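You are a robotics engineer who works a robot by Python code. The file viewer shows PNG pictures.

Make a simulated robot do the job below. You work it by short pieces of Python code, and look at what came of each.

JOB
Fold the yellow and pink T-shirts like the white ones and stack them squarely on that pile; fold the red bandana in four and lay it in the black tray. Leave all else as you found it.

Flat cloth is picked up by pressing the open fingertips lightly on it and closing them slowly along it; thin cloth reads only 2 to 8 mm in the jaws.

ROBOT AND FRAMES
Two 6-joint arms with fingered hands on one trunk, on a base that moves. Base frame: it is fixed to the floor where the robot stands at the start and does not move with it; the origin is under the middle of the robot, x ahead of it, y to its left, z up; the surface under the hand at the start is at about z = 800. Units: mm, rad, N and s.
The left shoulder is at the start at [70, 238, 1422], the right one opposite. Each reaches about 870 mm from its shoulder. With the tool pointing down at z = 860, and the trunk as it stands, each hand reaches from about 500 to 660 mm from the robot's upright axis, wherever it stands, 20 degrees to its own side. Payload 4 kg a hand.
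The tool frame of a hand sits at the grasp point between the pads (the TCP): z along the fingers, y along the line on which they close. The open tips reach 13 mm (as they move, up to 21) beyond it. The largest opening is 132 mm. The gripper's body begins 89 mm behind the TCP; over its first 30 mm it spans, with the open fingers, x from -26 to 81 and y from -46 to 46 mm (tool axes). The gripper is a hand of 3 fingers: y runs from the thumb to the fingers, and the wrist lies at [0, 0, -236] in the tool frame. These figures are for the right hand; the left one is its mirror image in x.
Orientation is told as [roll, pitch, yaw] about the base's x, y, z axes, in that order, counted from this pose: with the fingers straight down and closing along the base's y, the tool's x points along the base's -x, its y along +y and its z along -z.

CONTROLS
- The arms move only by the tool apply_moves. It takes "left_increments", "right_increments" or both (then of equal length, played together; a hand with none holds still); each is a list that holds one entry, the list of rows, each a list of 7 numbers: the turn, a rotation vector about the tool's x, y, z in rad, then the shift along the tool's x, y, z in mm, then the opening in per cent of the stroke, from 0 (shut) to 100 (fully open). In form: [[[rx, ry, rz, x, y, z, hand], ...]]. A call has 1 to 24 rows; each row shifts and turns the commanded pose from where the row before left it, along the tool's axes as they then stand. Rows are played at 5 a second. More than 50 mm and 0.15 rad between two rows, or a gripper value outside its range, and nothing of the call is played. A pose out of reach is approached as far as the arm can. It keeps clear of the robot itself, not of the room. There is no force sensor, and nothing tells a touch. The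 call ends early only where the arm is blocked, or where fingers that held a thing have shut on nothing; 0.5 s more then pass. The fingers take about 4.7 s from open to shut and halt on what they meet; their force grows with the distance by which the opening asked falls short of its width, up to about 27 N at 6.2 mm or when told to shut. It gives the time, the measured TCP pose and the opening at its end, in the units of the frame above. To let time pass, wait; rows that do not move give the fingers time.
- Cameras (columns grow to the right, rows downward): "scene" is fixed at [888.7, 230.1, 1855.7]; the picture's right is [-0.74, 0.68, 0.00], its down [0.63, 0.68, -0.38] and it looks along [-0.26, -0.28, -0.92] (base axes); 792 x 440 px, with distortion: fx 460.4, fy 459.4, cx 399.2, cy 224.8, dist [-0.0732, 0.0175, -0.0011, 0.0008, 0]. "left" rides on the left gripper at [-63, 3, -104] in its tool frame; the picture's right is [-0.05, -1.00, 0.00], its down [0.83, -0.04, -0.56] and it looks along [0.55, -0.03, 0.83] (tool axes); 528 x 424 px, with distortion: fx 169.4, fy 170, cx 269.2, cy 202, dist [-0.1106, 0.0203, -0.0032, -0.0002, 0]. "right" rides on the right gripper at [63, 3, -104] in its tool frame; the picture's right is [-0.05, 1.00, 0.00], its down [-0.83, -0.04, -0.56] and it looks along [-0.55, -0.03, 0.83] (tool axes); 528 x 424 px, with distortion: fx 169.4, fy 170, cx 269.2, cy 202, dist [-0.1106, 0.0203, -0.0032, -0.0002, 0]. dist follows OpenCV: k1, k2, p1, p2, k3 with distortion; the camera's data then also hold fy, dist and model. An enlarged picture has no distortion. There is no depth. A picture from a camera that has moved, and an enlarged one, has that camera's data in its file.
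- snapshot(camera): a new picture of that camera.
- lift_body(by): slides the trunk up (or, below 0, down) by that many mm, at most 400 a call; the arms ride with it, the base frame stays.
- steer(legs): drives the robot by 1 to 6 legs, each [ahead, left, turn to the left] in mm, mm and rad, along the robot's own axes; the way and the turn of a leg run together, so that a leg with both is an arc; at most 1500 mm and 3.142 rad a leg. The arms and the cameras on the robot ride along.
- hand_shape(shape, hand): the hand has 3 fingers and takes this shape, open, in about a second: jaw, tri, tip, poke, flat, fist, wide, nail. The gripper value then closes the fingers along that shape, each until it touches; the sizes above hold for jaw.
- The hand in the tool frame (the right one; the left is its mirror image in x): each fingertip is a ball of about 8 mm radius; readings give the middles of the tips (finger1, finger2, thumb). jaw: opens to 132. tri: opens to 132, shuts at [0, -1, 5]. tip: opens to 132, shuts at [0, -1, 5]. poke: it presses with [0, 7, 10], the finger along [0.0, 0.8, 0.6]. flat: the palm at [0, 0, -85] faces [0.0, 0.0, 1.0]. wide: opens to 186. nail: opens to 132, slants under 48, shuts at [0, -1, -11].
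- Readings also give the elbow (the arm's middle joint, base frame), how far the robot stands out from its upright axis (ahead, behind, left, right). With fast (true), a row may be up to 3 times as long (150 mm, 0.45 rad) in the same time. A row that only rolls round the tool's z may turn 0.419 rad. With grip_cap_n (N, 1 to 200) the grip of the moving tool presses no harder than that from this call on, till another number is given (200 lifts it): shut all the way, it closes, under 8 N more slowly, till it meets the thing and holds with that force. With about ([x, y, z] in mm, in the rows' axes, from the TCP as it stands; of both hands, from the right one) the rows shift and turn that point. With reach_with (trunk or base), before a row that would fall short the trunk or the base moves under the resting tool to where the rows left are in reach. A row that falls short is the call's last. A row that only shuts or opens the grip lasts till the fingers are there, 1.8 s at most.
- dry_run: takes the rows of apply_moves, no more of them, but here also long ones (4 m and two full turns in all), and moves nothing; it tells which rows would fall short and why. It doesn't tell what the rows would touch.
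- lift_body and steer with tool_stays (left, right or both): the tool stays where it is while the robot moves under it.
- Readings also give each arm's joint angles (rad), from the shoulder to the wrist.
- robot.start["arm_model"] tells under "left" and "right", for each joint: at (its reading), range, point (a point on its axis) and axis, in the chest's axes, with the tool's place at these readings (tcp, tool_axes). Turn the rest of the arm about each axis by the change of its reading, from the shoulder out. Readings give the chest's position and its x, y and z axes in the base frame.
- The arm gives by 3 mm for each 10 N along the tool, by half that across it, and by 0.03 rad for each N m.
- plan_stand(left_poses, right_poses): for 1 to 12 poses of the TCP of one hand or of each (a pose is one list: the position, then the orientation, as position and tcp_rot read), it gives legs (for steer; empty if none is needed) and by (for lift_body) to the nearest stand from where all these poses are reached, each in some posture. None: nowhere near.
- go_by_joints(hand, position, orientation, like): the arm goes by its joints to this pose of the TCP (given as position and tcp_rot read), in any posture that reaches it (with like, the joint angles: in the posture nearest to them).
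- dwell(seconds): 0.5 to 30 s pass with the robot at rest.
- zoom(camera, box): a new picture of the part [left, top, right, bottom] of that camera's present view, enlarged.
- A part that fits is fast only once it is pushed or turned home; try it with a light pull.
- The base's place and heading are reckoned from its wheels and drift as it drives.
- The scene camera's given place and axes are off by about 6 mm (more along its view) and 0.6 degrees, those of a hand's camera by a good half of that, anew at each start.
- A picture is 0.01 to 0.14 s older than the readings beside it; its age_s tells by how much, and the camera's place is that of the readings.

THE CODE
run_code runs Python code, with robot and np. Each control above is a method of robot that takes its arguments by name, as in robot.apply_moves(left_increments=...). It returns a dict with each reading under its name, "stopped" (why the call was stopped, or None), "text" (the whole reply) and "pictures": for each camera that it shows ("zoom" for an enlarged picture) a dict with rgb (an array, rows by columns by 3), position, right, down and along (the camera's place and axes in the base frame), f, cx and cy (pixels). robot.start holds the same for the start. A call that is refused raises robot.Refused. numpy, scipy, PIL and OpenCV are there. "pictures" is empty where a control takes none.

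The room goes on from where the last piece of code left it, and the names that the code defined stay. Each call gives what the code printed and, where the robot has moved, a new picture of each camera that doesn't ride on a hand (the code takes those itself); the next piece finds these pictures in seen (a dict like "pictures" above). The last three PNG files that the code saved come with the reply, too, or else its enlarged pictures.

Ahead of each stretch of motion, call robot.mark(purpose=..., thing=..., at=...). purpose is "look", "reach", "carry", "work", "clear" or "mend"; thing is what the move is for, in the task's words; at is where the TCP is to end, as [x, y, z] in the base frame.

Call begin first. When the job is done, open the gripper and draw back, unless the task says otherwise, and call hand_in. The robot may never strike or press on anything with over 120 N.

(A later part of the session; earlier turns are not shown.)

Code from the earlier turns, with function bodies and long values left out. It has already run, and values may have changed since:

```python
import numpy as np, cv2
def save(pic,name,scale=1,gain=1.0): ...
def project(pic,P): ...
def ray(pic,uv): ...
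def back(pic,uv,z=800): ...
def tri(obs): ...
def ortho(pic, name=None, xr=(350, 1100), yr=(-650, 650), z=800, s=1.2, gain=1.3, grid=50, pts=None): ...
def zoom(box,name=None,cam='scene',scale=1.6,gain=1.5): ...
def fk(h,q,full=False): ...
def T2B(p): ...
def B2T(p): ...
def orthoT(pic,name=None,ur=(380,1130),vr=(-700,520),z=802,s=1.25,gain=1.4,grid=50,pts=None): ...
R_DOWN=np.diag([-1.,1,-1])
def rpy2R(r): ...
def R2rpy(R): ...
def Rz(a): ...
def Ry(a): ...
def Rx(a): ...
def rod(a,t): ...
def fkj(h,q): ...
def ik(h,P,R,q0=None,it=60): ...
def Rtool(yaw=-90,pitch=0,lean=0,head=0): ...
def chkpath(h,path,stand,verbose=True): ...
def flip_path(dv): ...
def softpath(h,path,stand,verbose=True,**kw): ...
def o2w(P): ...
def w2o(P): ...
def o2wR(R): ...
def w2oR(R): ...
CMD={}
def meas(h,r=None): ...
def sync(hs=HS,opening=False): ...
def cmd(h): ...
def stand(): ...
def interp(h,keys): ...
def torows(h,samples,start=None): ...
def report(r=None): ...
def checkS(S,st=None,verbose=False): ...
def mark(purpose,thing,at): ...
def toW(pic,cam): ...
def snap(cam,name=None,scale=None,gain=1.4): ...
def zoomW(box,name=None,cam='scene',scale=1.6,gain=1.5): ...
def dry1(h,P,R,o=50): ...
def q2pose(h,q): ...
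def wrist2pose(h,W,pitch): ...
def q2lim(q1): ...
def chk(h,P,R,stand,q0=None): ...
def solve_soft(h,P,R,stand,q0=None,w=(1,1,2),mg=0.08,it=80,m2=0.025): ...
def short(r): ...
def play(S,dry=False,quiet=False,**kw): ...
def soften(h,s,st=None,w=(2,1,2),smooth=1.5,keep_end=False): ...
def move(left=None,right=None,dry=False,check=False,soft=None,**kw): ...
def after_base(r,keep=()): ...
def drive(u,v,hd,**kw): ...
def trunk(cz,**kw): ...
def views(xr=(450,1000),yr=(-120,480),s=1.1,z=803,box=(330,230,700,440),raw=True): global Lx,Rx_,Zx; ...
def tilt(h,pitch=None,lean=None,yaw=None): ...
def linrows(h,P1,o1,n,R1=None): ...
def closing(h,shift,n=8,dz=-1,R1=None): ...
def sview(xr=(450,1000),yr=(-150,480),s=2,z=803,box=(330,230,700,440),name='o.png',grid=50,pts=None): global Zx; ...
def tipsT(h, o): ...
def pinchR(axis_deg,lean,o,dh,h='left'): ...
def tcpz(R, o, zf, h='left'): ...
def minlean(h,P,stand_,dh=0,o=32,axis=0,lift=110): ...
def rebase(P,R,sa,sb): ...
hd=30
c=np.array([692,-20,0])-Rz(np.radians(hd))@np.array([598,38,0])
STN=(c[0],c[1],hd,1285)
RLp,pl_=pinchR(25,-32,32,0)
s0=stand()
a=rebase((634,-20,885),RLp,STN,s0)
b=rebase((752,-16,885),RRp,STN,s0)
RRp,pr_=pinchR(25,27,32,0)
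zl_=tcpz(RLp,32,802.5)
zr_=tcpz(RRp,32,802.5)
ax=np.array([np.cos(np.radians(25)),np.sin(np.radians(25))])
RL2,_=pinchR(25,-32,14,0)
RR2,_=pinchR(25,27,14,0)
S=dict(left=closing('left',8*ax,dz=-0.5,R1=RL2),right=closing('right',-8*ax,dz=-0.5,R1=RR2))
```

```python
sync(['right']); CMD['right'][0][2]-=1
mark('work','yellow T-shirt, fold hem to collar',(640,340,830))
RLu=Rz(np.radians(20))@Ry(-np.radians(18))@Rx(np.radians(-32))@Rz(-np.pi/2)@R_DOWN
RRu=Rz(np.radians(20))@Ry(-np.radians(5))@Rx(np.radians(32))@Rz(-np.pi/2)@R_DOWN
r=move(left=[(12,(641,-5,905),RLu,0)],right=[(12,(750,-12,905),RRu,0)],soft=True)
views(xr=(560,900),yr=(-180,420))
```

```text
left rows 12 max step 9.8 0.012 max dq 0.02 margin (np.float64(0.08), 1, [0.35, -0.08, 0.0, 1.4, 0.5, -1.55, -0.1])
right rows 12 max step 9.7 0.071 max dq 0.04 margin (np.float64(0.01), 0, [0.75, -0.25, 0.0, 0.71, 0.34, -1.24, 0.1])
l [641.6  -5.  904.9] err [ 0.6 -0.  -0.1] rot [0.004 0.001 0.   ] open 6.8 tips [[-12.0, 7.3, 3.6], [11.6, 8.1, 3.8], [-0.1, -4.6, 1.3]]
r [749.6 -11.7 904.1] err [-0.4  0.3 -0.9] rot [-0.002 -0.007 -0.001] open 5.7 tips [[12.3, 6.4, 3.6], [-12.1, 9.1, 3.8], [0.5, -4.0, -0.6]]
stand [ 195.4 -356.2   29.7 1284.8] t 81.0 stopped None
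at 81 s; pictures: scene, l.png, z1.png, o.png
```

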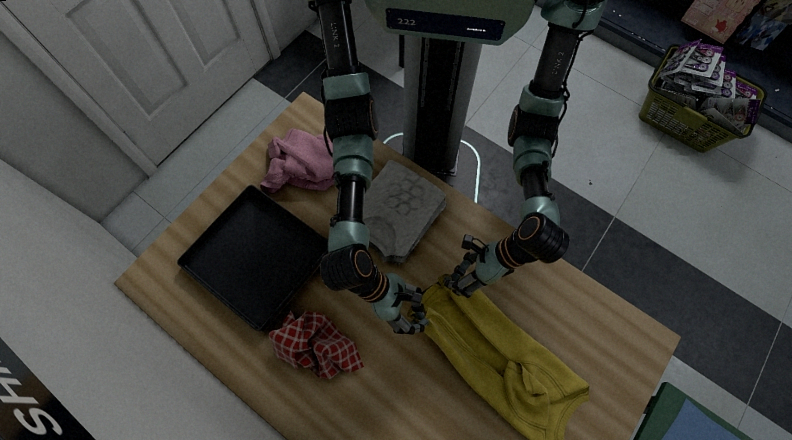

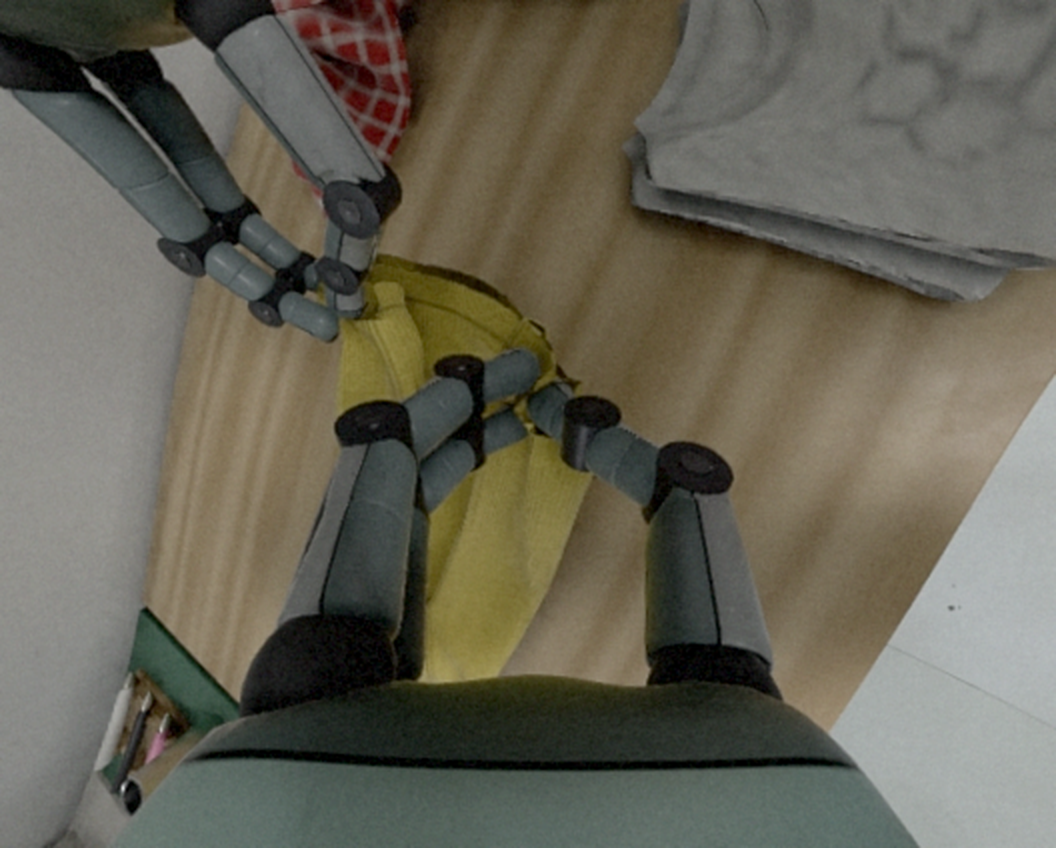

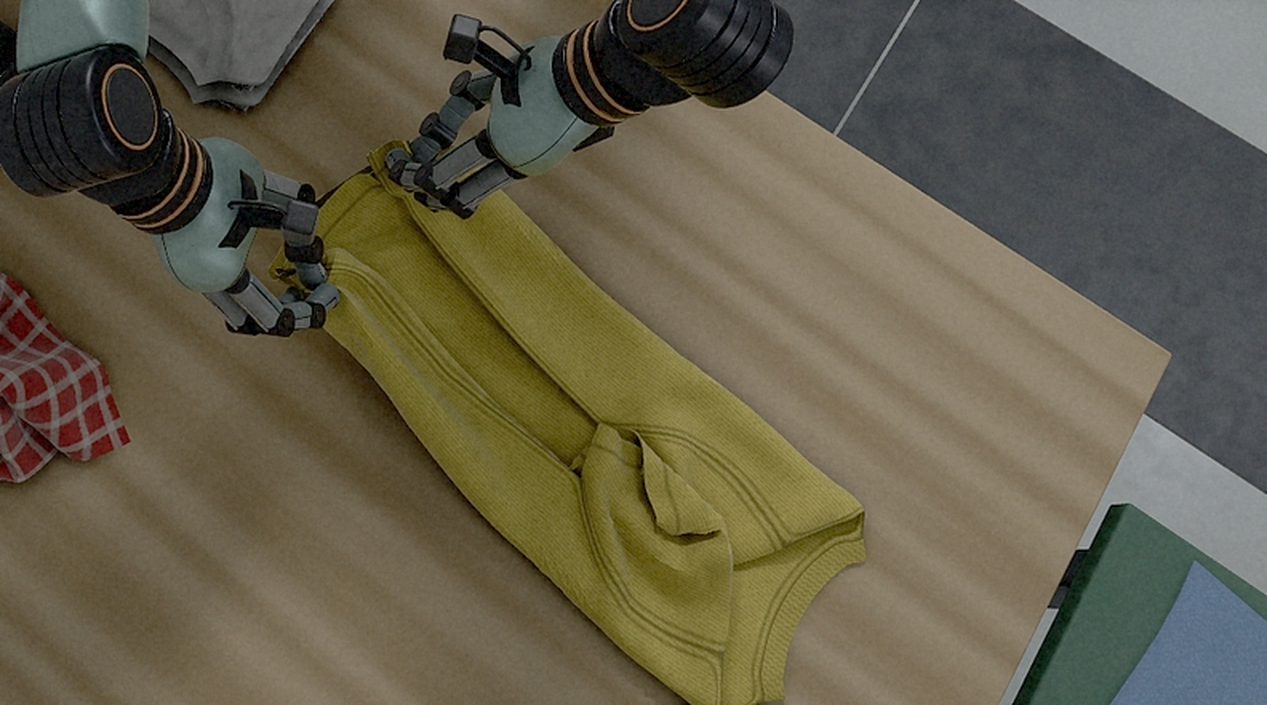

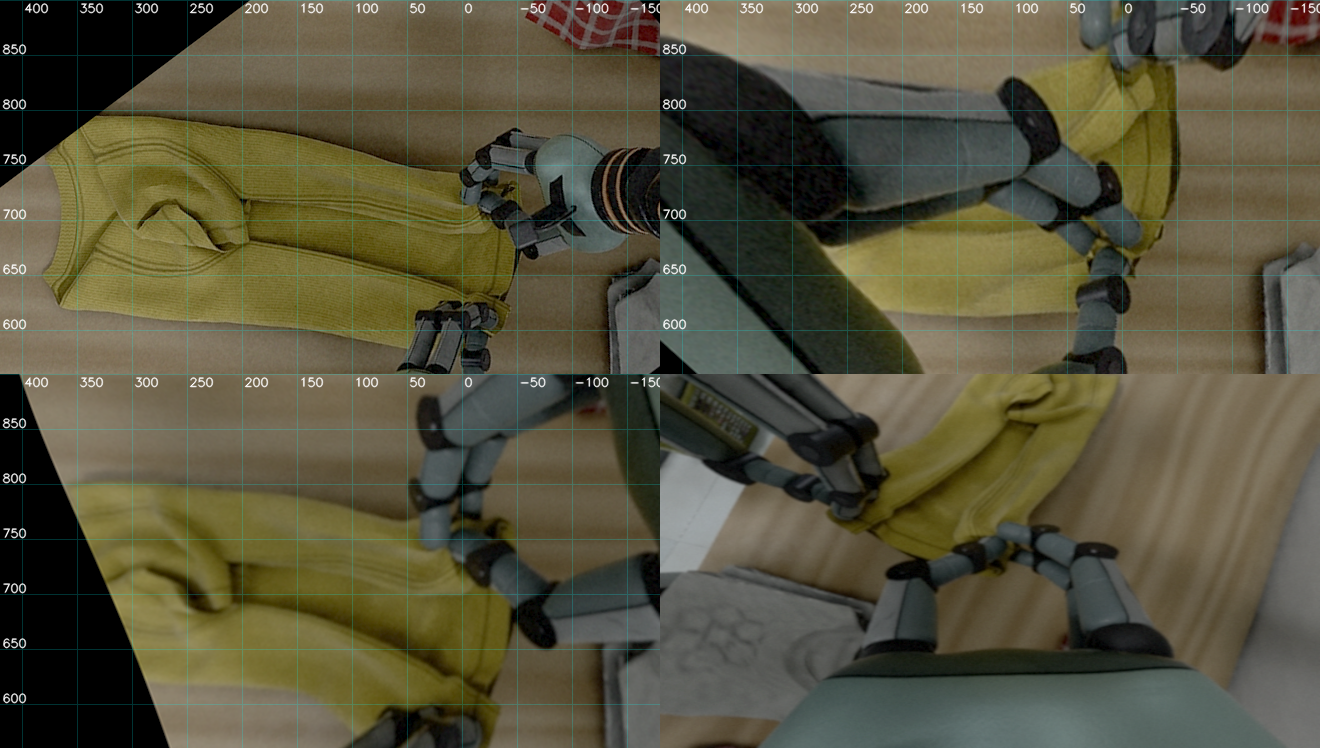

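```python
r=move(left=[(7,(630,5,940),RLu,0)],right=[(7,(764,-2,940),RRu,0)],soft=True)
s=stand(); r=drive(s[0]+3,s[1]+180,30)
views(xr=(560,900),yr=(-130,470))
```

```text
left rows 7 max step 7.2 0.0 max dq 0.02 margin (np.float64(0.12), 0, [0.39, -0.05, 0.0, 1.59, 0.56, -1.74, -0.08])
right rows 7 max step 7.3 0.012 max dq 0.02 margin (np.float64(0.03), 2, [0.81, -0.24, 0.0, 0.9, 0.41, -1.48, 0.3])
l [630.4   5.6 939.6] err [ 0.4  0.6 -0.4] rot [0.003 0.001 0.   ] open 6.5 tips [[-12.0, 7.3, 3.6], [11.6, 8.1, 3.8], [-0.1, -4.6, 1.3]]
r [763.   -1.  939.2] err [-1.   1.  -0.8] rot [-0.001 -0.002 -0.004] open 5.7 tips [[12.3, 6.4, 3.6], [-12.1, 9.1, 3.8], [0.5, -4.0, -0.6]]
stand [ 195.4 -356.2   29.7 1284.8] t 82.7 stopped None
l [634.4 186.8 939.7] err [0. 0. 0.] rot [0. 0. 0.] open 6.5 tips [[-12.0, 7.3, 3.6], [11.6, 8.1, 3.8], [-0.1, -4.6, 1.3]]
r [767.  180.5 939.4] err [0. 0. 0.] rot [0. 0. 0.] open 5.7 tips [[12.3, 6.4, 3.6], [-12.1, 9.1, 3.8], [0.5, -4.0, -0.6]]
stand [ 203.  -172.8   29.9 1284.8] t 85.0 stopped None
at 85 s; pictures: scene, l.png, z1.png, o.png
```

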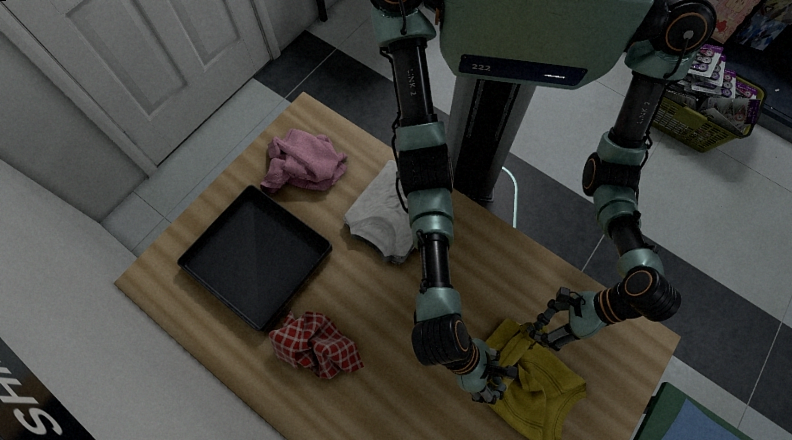

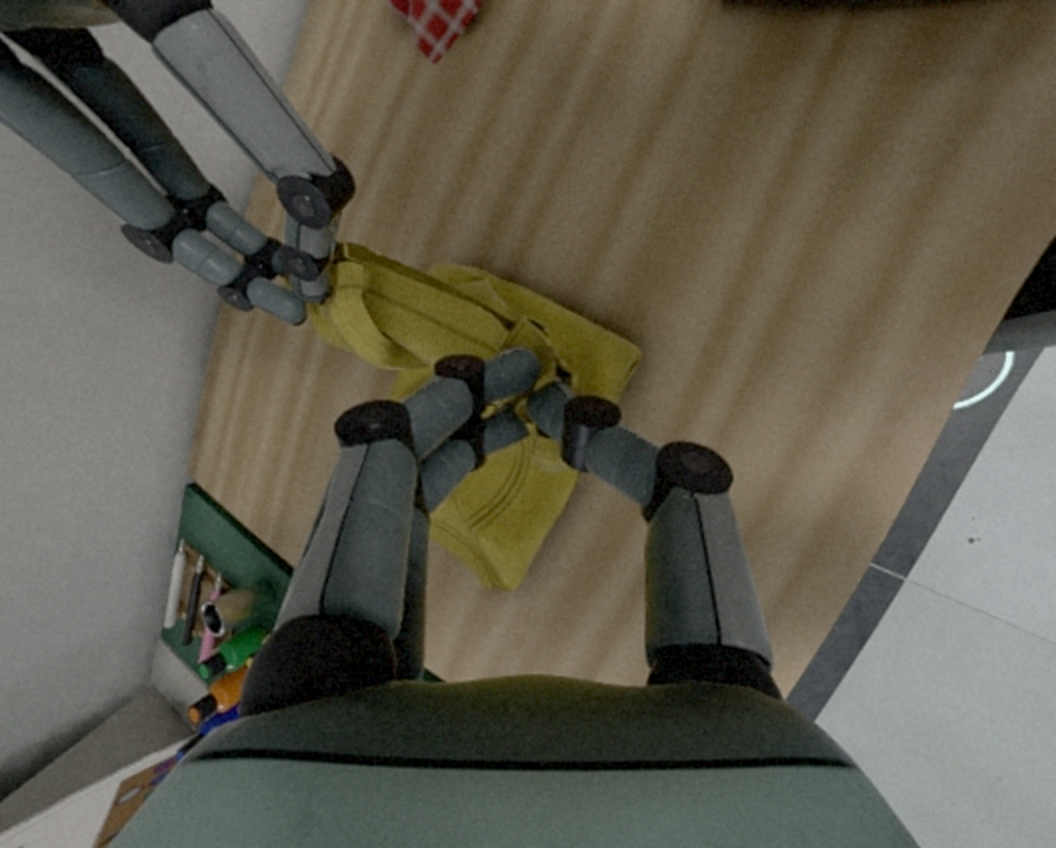

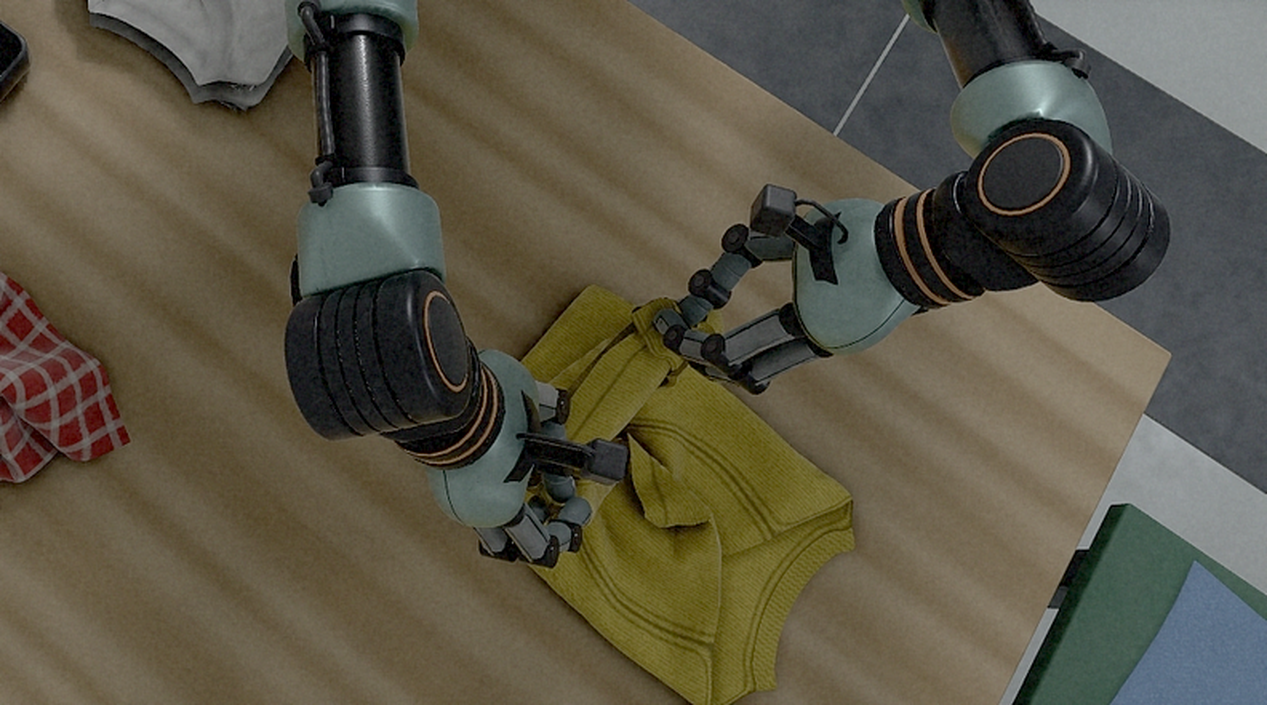

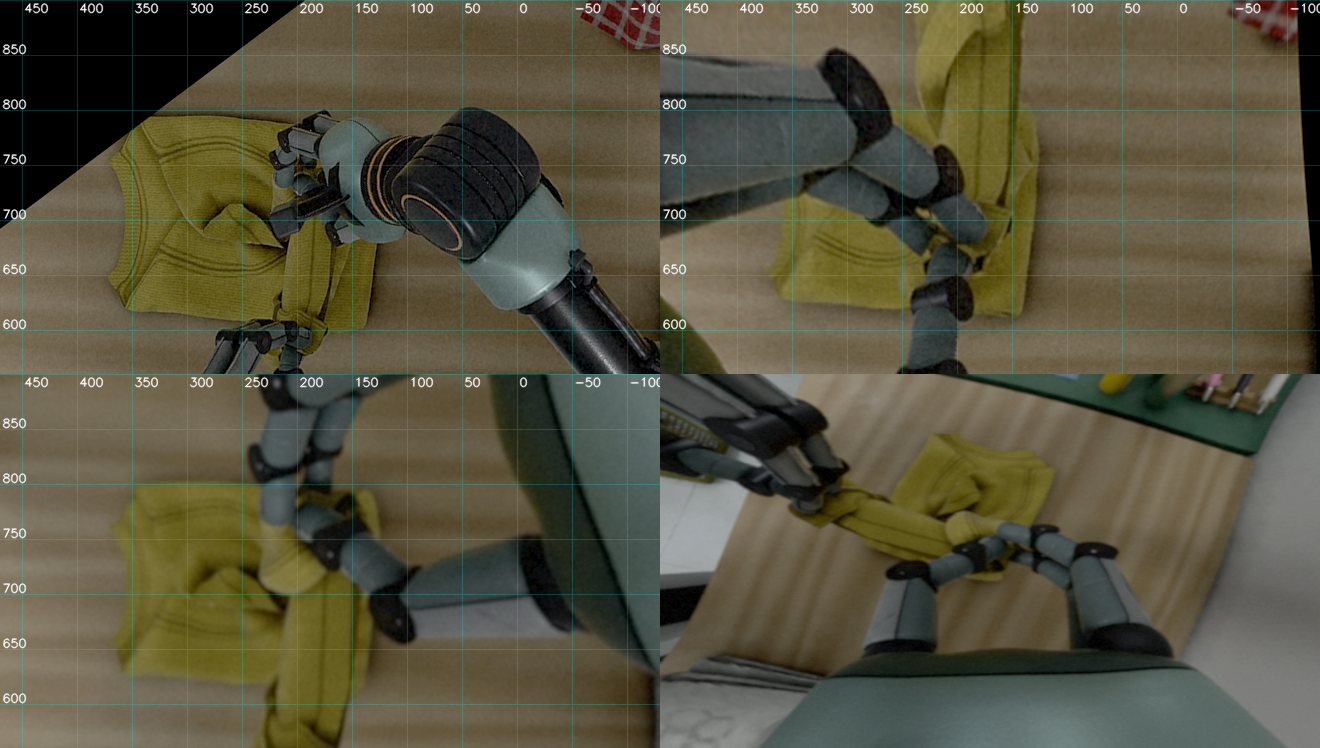

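```python
r=move(left=[(6,(638,200,895),None,0)],right=[(6,(771,194,895),None,0)],soft=True)
s=stand(); r=drive(s[0]+4,s[1]+100,30)
views(xr=(560,900),yr=(-30,470),s=1.3)
```

```text
left rows 6 max step 10.1 0.0 max dq 0.03 margin (np.float64(0.15), 0, [0.4, -0.02, 0.0, 1.66, 0.6, -1.81, -0.03])
right rows 6 max step 10.1 0.007 max dq 0.05 margin (np.float64(0.03), 0, [0.84, -0.26, 0.0, 0.89, 0.37, -1.49, 0.33])
l [638.2 200.3 894.5] err [ 0.2  0.3 -0.5] rot [0. 0. 0.] open 6.5 tips [[-12.0, 7.3, 3.6], [11.6, 8.1, 3.8], [-0.1, -4.6, 1.3]]
r [771.4 194.4 894.8] err [ 0.4  0.4 -0.2] rot [-0.003  0.002  0.002] open 5.7 tips [[12.3, 6.4, 3.6], [-12.1, 9.1, 3.8], [0.5, -4.0, -0.6]]
stand [ 203.  -172.9   29.9 1284.8] t 86.8 stopped None
l [640.8 302.  894.9] err [0. 0. 0.] rot [0. 0. 0.] open 6.5 tips [[-12.0, 7.3, 3.6], [11.6, 8.1, 3.8], [-0.1, -4.6, 1.3]]
r [774.  296.2 895. ] err [0. 0. 0.] rot [0. 0. 0.] open 5.7 tips [[12.3, 6.4, 3.6], [-12.1, 9.1, 3.8], [0.5, -4.0, -0.6]]
stand [ 206.3  -78.2   29.9 1284.8] t 88.6 stopped None
at 89 s; pictures: scene, l.png, z1.png, o.png
```

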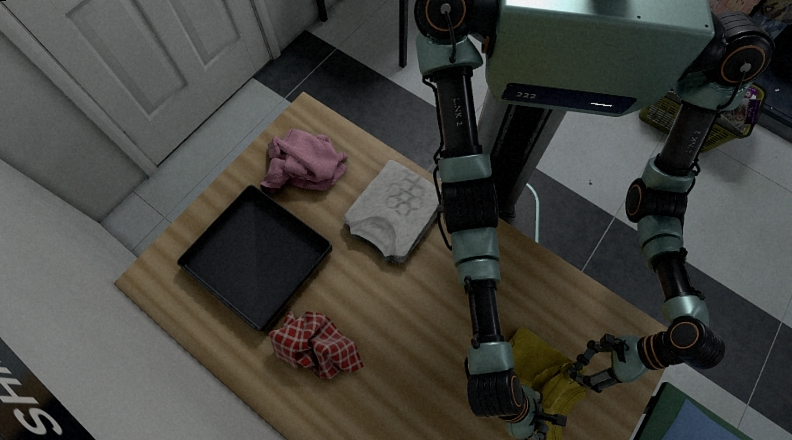

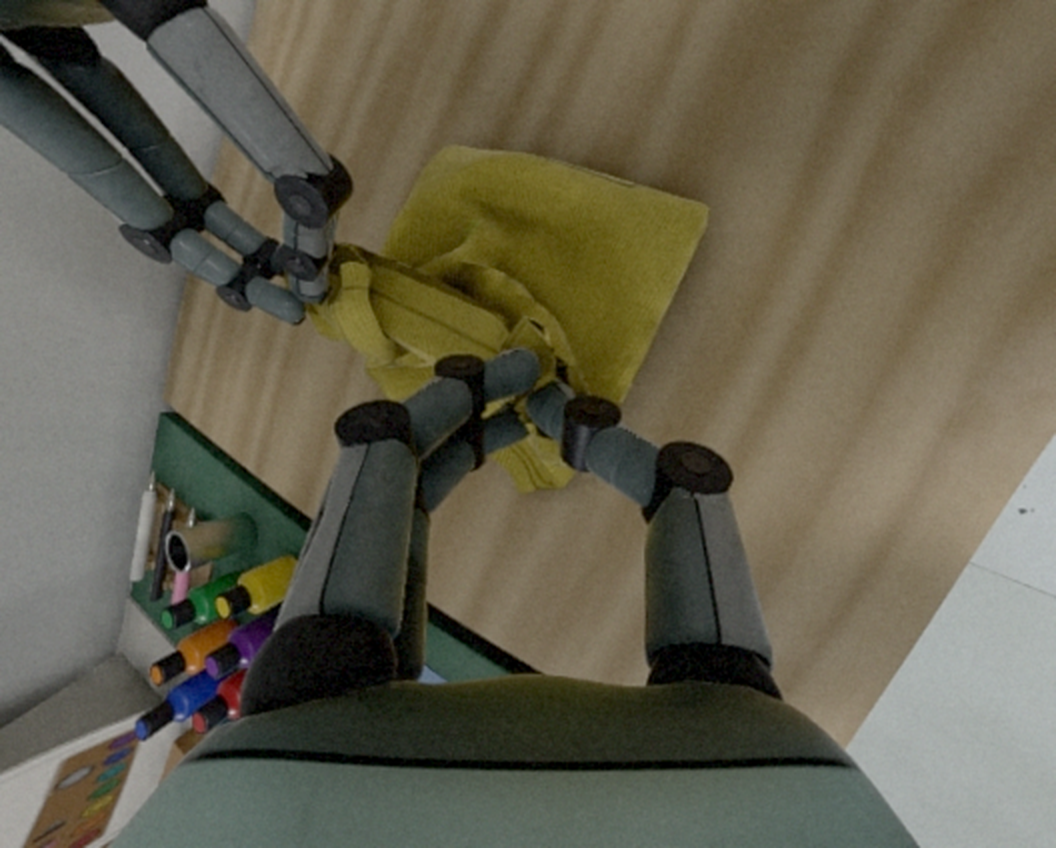

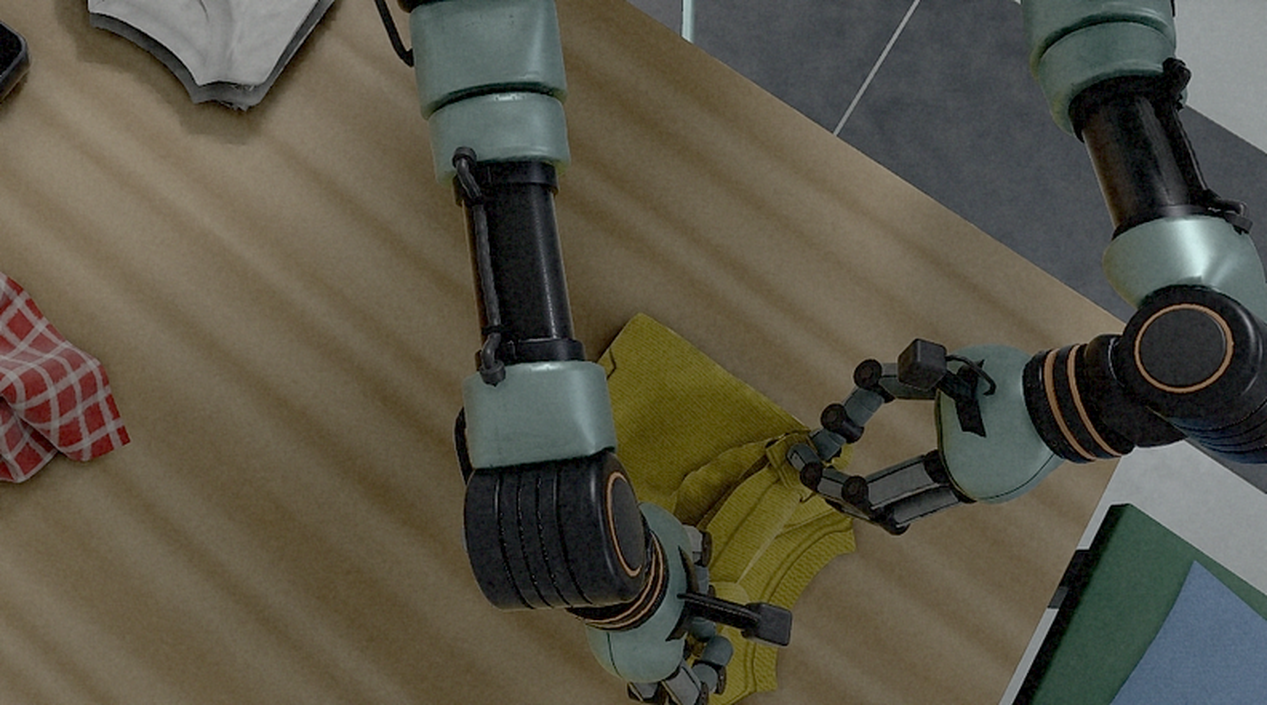

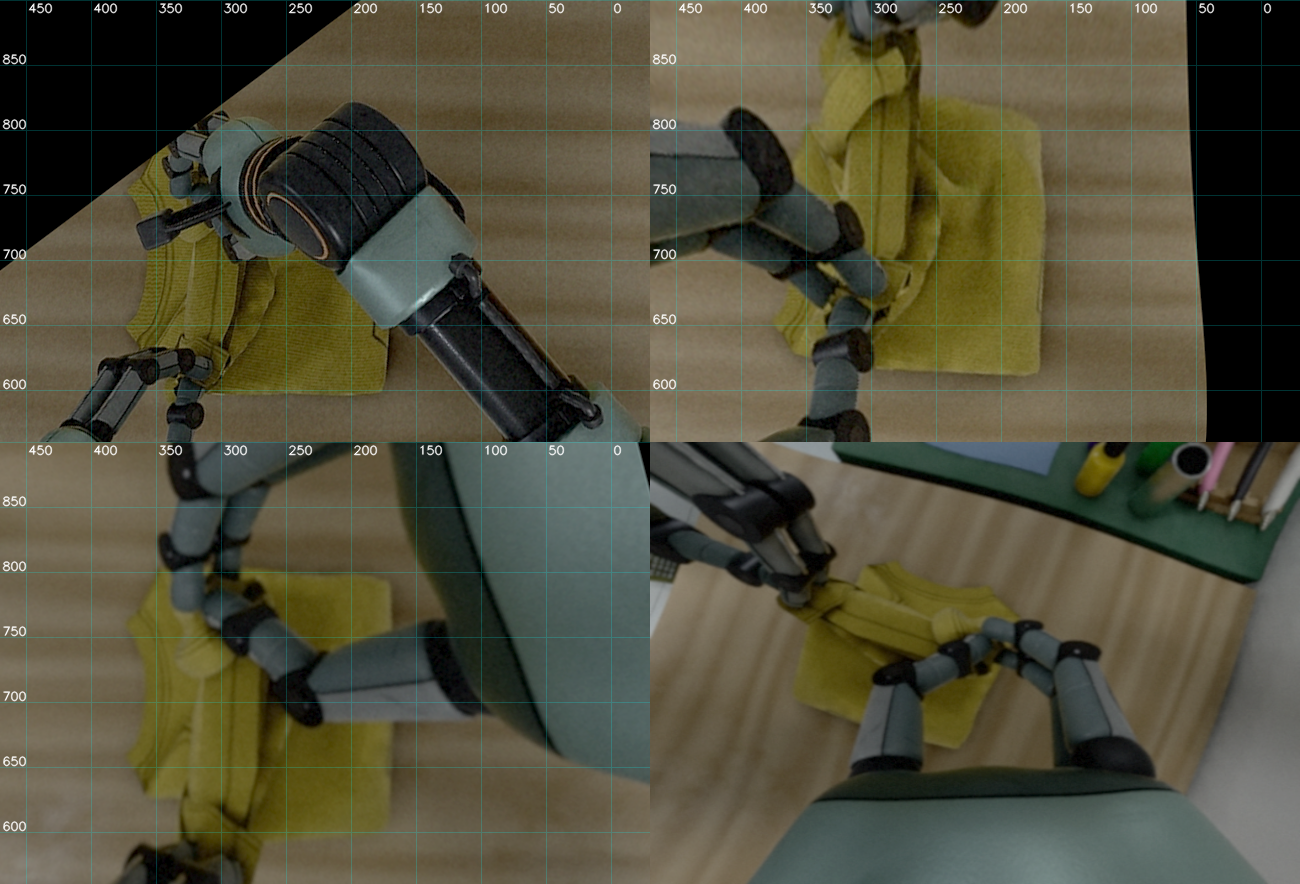

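```python
RLe=Rz(np.radians(20))@Ry(-np.radians(12))@Rx(np.radians(-48))@Rz(-np.pi/2)@R_DOWN
r=move(left=[(5,(641,288,882),None,0),(6,(642,290,852),RLe,0)],right=[(5,(772,282,882),None,0),(6,(772,284,852),Rz(np.radians(20))@Rx(np.radians(22))@Rz(-np.pi/2)@R_DOWN,0)],soft=True)
views(xr=(560,900),yr=(-30,470),s=1.3)
```

```text
left rows 11 max step 6.3 0.07 max dq 0.09 margin (np.float64(0.15), 4, [0.36, -0.01, 0.0, 1.54, 0.59, -1.68, -0.12])
right rows 11 max step 6.3 0.038 max dq 0.09 margin (np.float64(0.04), 10, [0.99, -0.27, 0.0, 0.39, 0.28, -1.19, 0.33])
l [641.7 290.8 851.9] err [-0.3  0.8 -0.1] rot [0.001 0.    0.003] open 6.5 tips [[-12.0, 7.3, 3.6], [11.6, 8.1, 3.8], [-0.1, -4.6, 1.3]]
r [771.9 284.6 851.9] err [-0.1  0.6 -0.1] rot [-0.001 -0.001  0.003] open 5.7 tips [[12.3, 6.4, 3.6], [-12.1, 9.1, 3.8], [0.5, -4.0, -0.6]]
stand [ 206.3  -78.2   29.9 1284.8] t 91.9 stopped None
at 92 s; pictures: scene, l.png, z1.png, o.png
```

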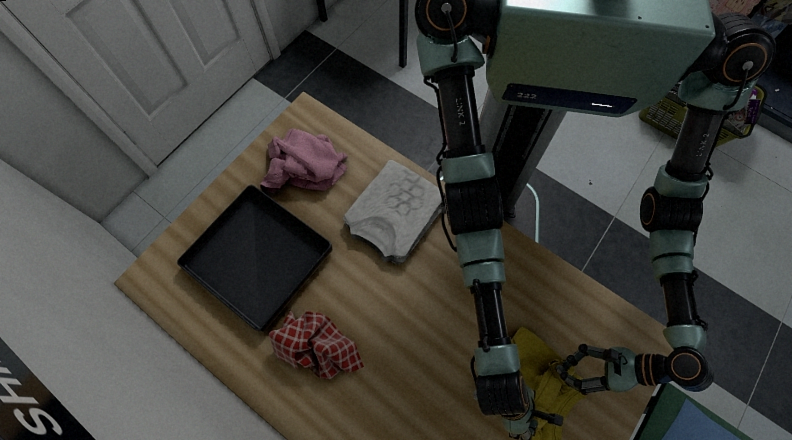

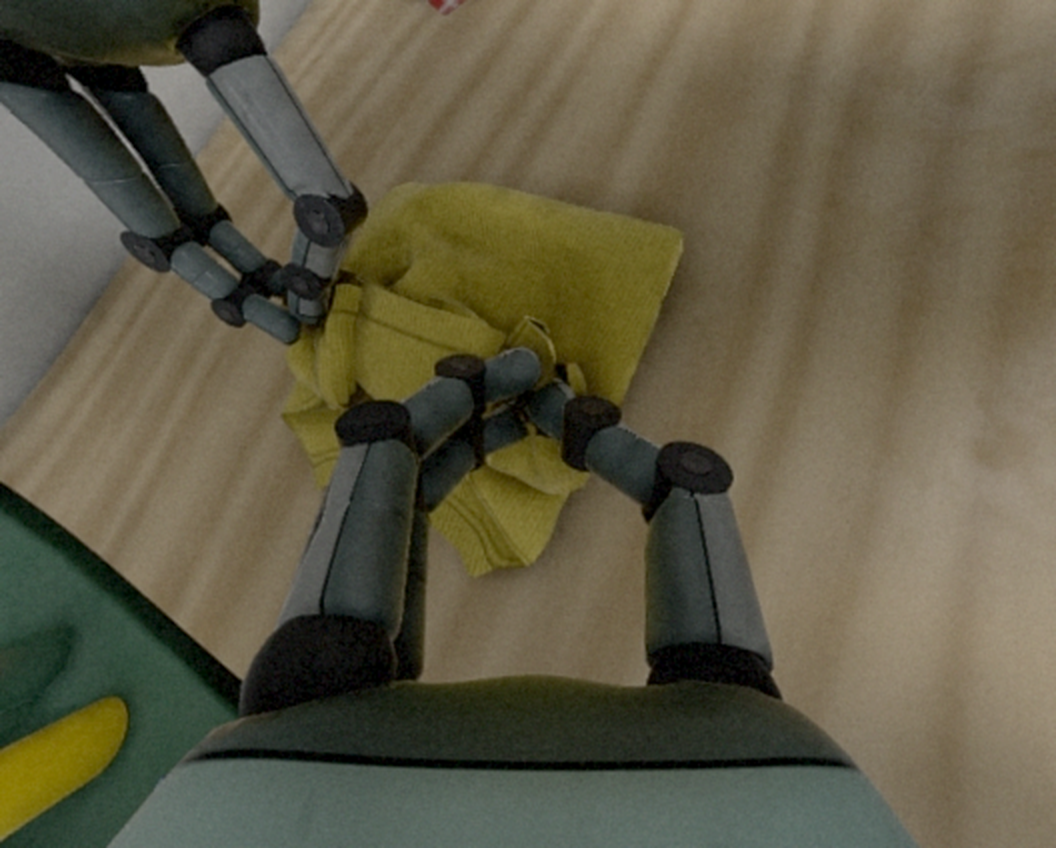

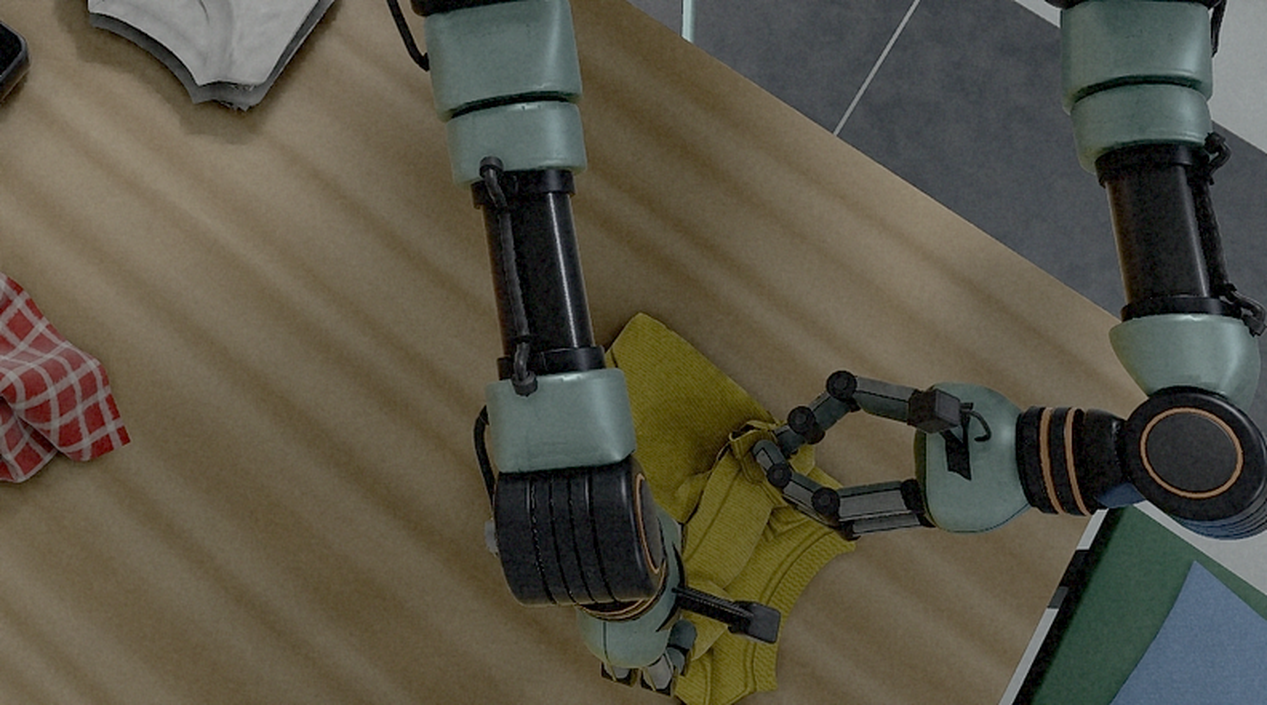

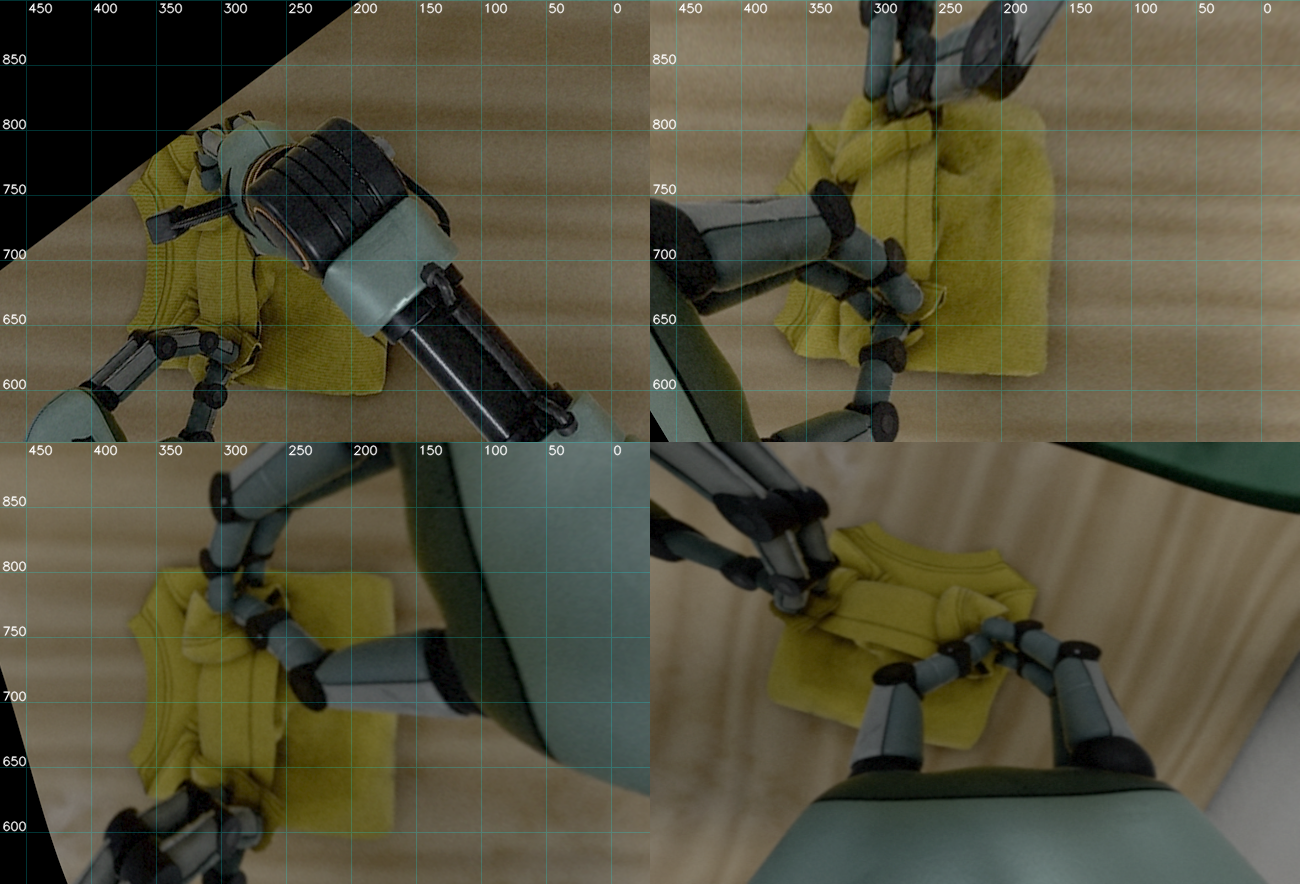

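```python
mark('mend','yellow T-shirt, set the half fold at its mark',(640,170,932))
r=move(left=[(5,(641,262,900),None,0),(5,(639,210,940),None,0),(5,(637,168,930),None,0)],right=[(5,(772,256,900),None,0),(5,(771,204,940),None,0),(5,(770,162,930),None,0)],soft=True)
views(xr=(560,900),yr=(-30,470),s=1.3)
```

```text
left rows 15 max step 15.0 0.04 max dq 0.05 margin (np.float64(0.03), 13, [0.31, -0.13, 0.0, 1.61, 0.84, -1.79, 0.01])
right rows 15 max step 15.0 0.015 max dq 0.11 margin (np.float64(0.03), 1, [0.92, -0.26, 0.0, 0.59, 0.28, -1.31, 0.33])
l [637.5 168.1 929.8] err [ 0.5  0.1 -0.2] rot [-0.001  0.002  0.004] open 6.5 tips [[-12.0, 7.3, 3.6], [11.6, 8.1, 3.8], [-0.1, -4.6, 1.3]]
r [770.3 161.2 930.5] err [ 0.3 -0.8  0.5] rot [-0.002  0.    -0.004] open 5.7 tips [[12.3, 6.4, 3.6], [-12.1, 9.1, 3.8], [0.5, -4.0, -0.6]]
stand [ 206.3  -78.2   29.9 1284.8] t 95.9 stopped None
at 96 s; pictures: scene, l.png, z1.png, o.png
```

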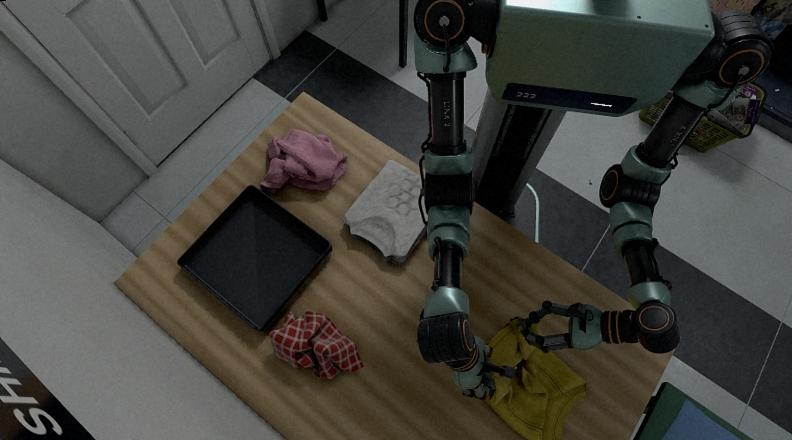

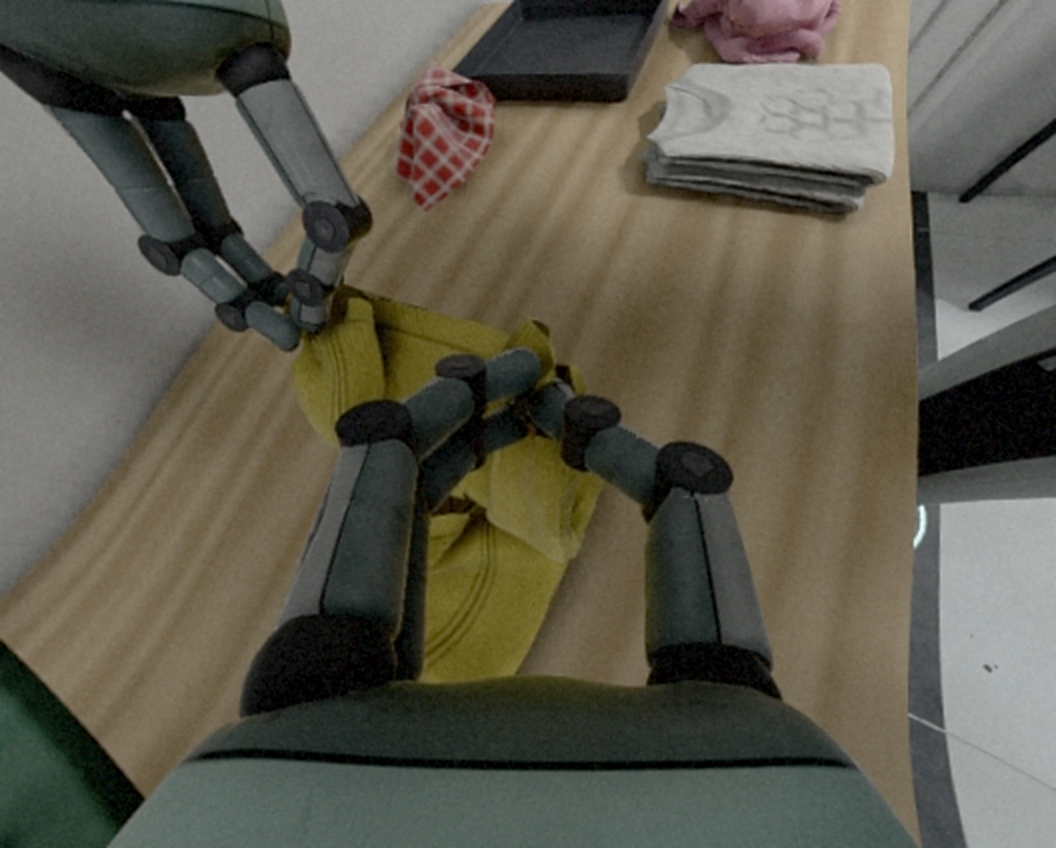

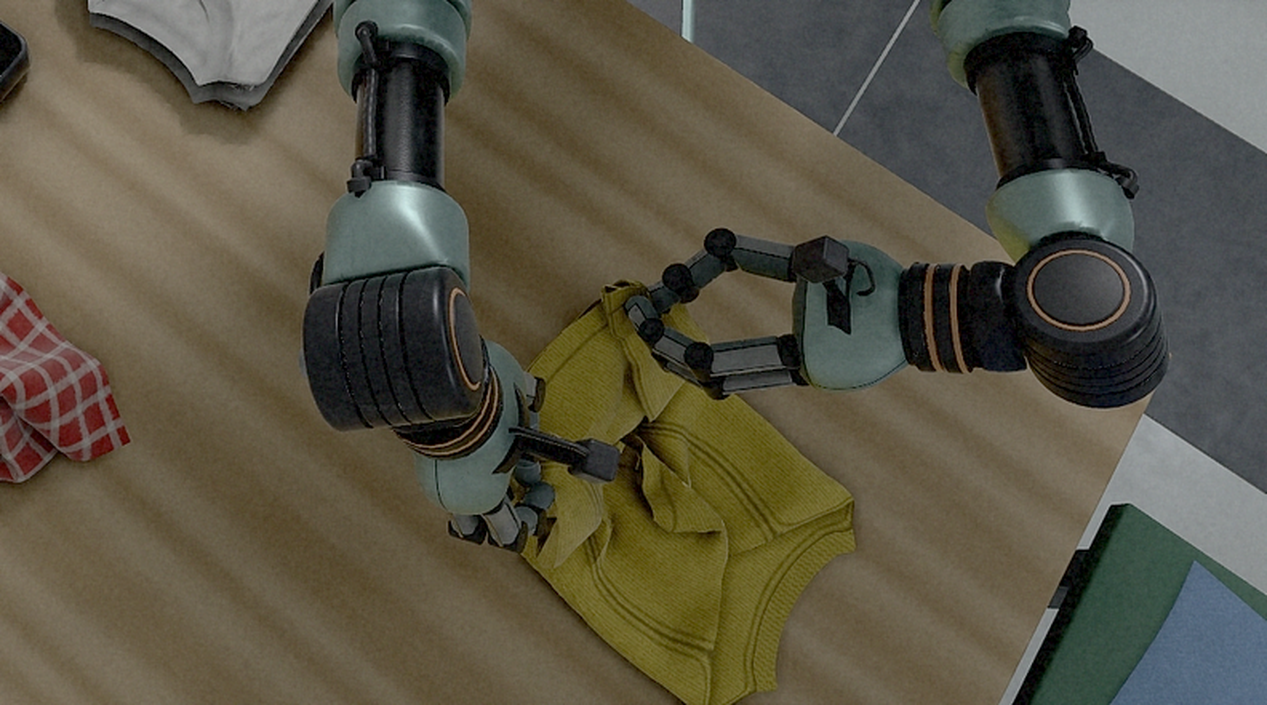

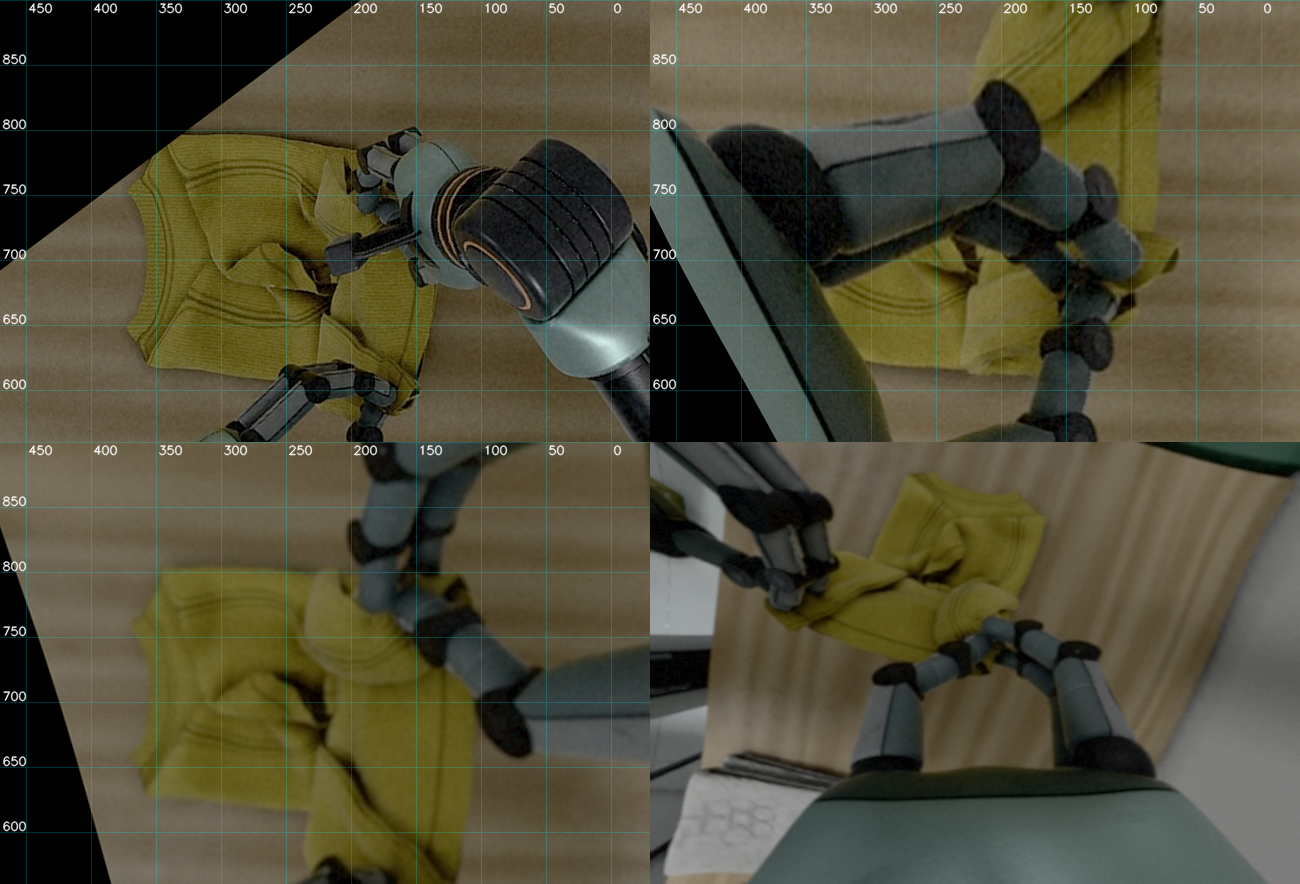

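```python
s=stand(); r=drive(s[0]-3,s[1]-110,30)
views(xr=(560,900),yr=(-30,470),s=1.3)
```

```text
l [633.2  59.5 929.6] err [0. 0. 0.] rot [0. 0. 0.] open 6.5 tips [[-12.0, 7.3, 3.6], [11.6, 8.1, 3.8], [-0.1, -4.6, 1.3]]
r [765.5  53.3 929.4] err [0. 0. 0.] rot [0. 0. 0.] open 5.7 tips [[12.3, 6.4, 3.6], [-12.1, 9.1, 3.8], [0.5, -4.0, -0.6]]
stand [ 203.2 -185.3   29.9 1284.8] t 97.8 stopped None
at 98 s; pictures: scene, l.png, z1.png, o.png
```

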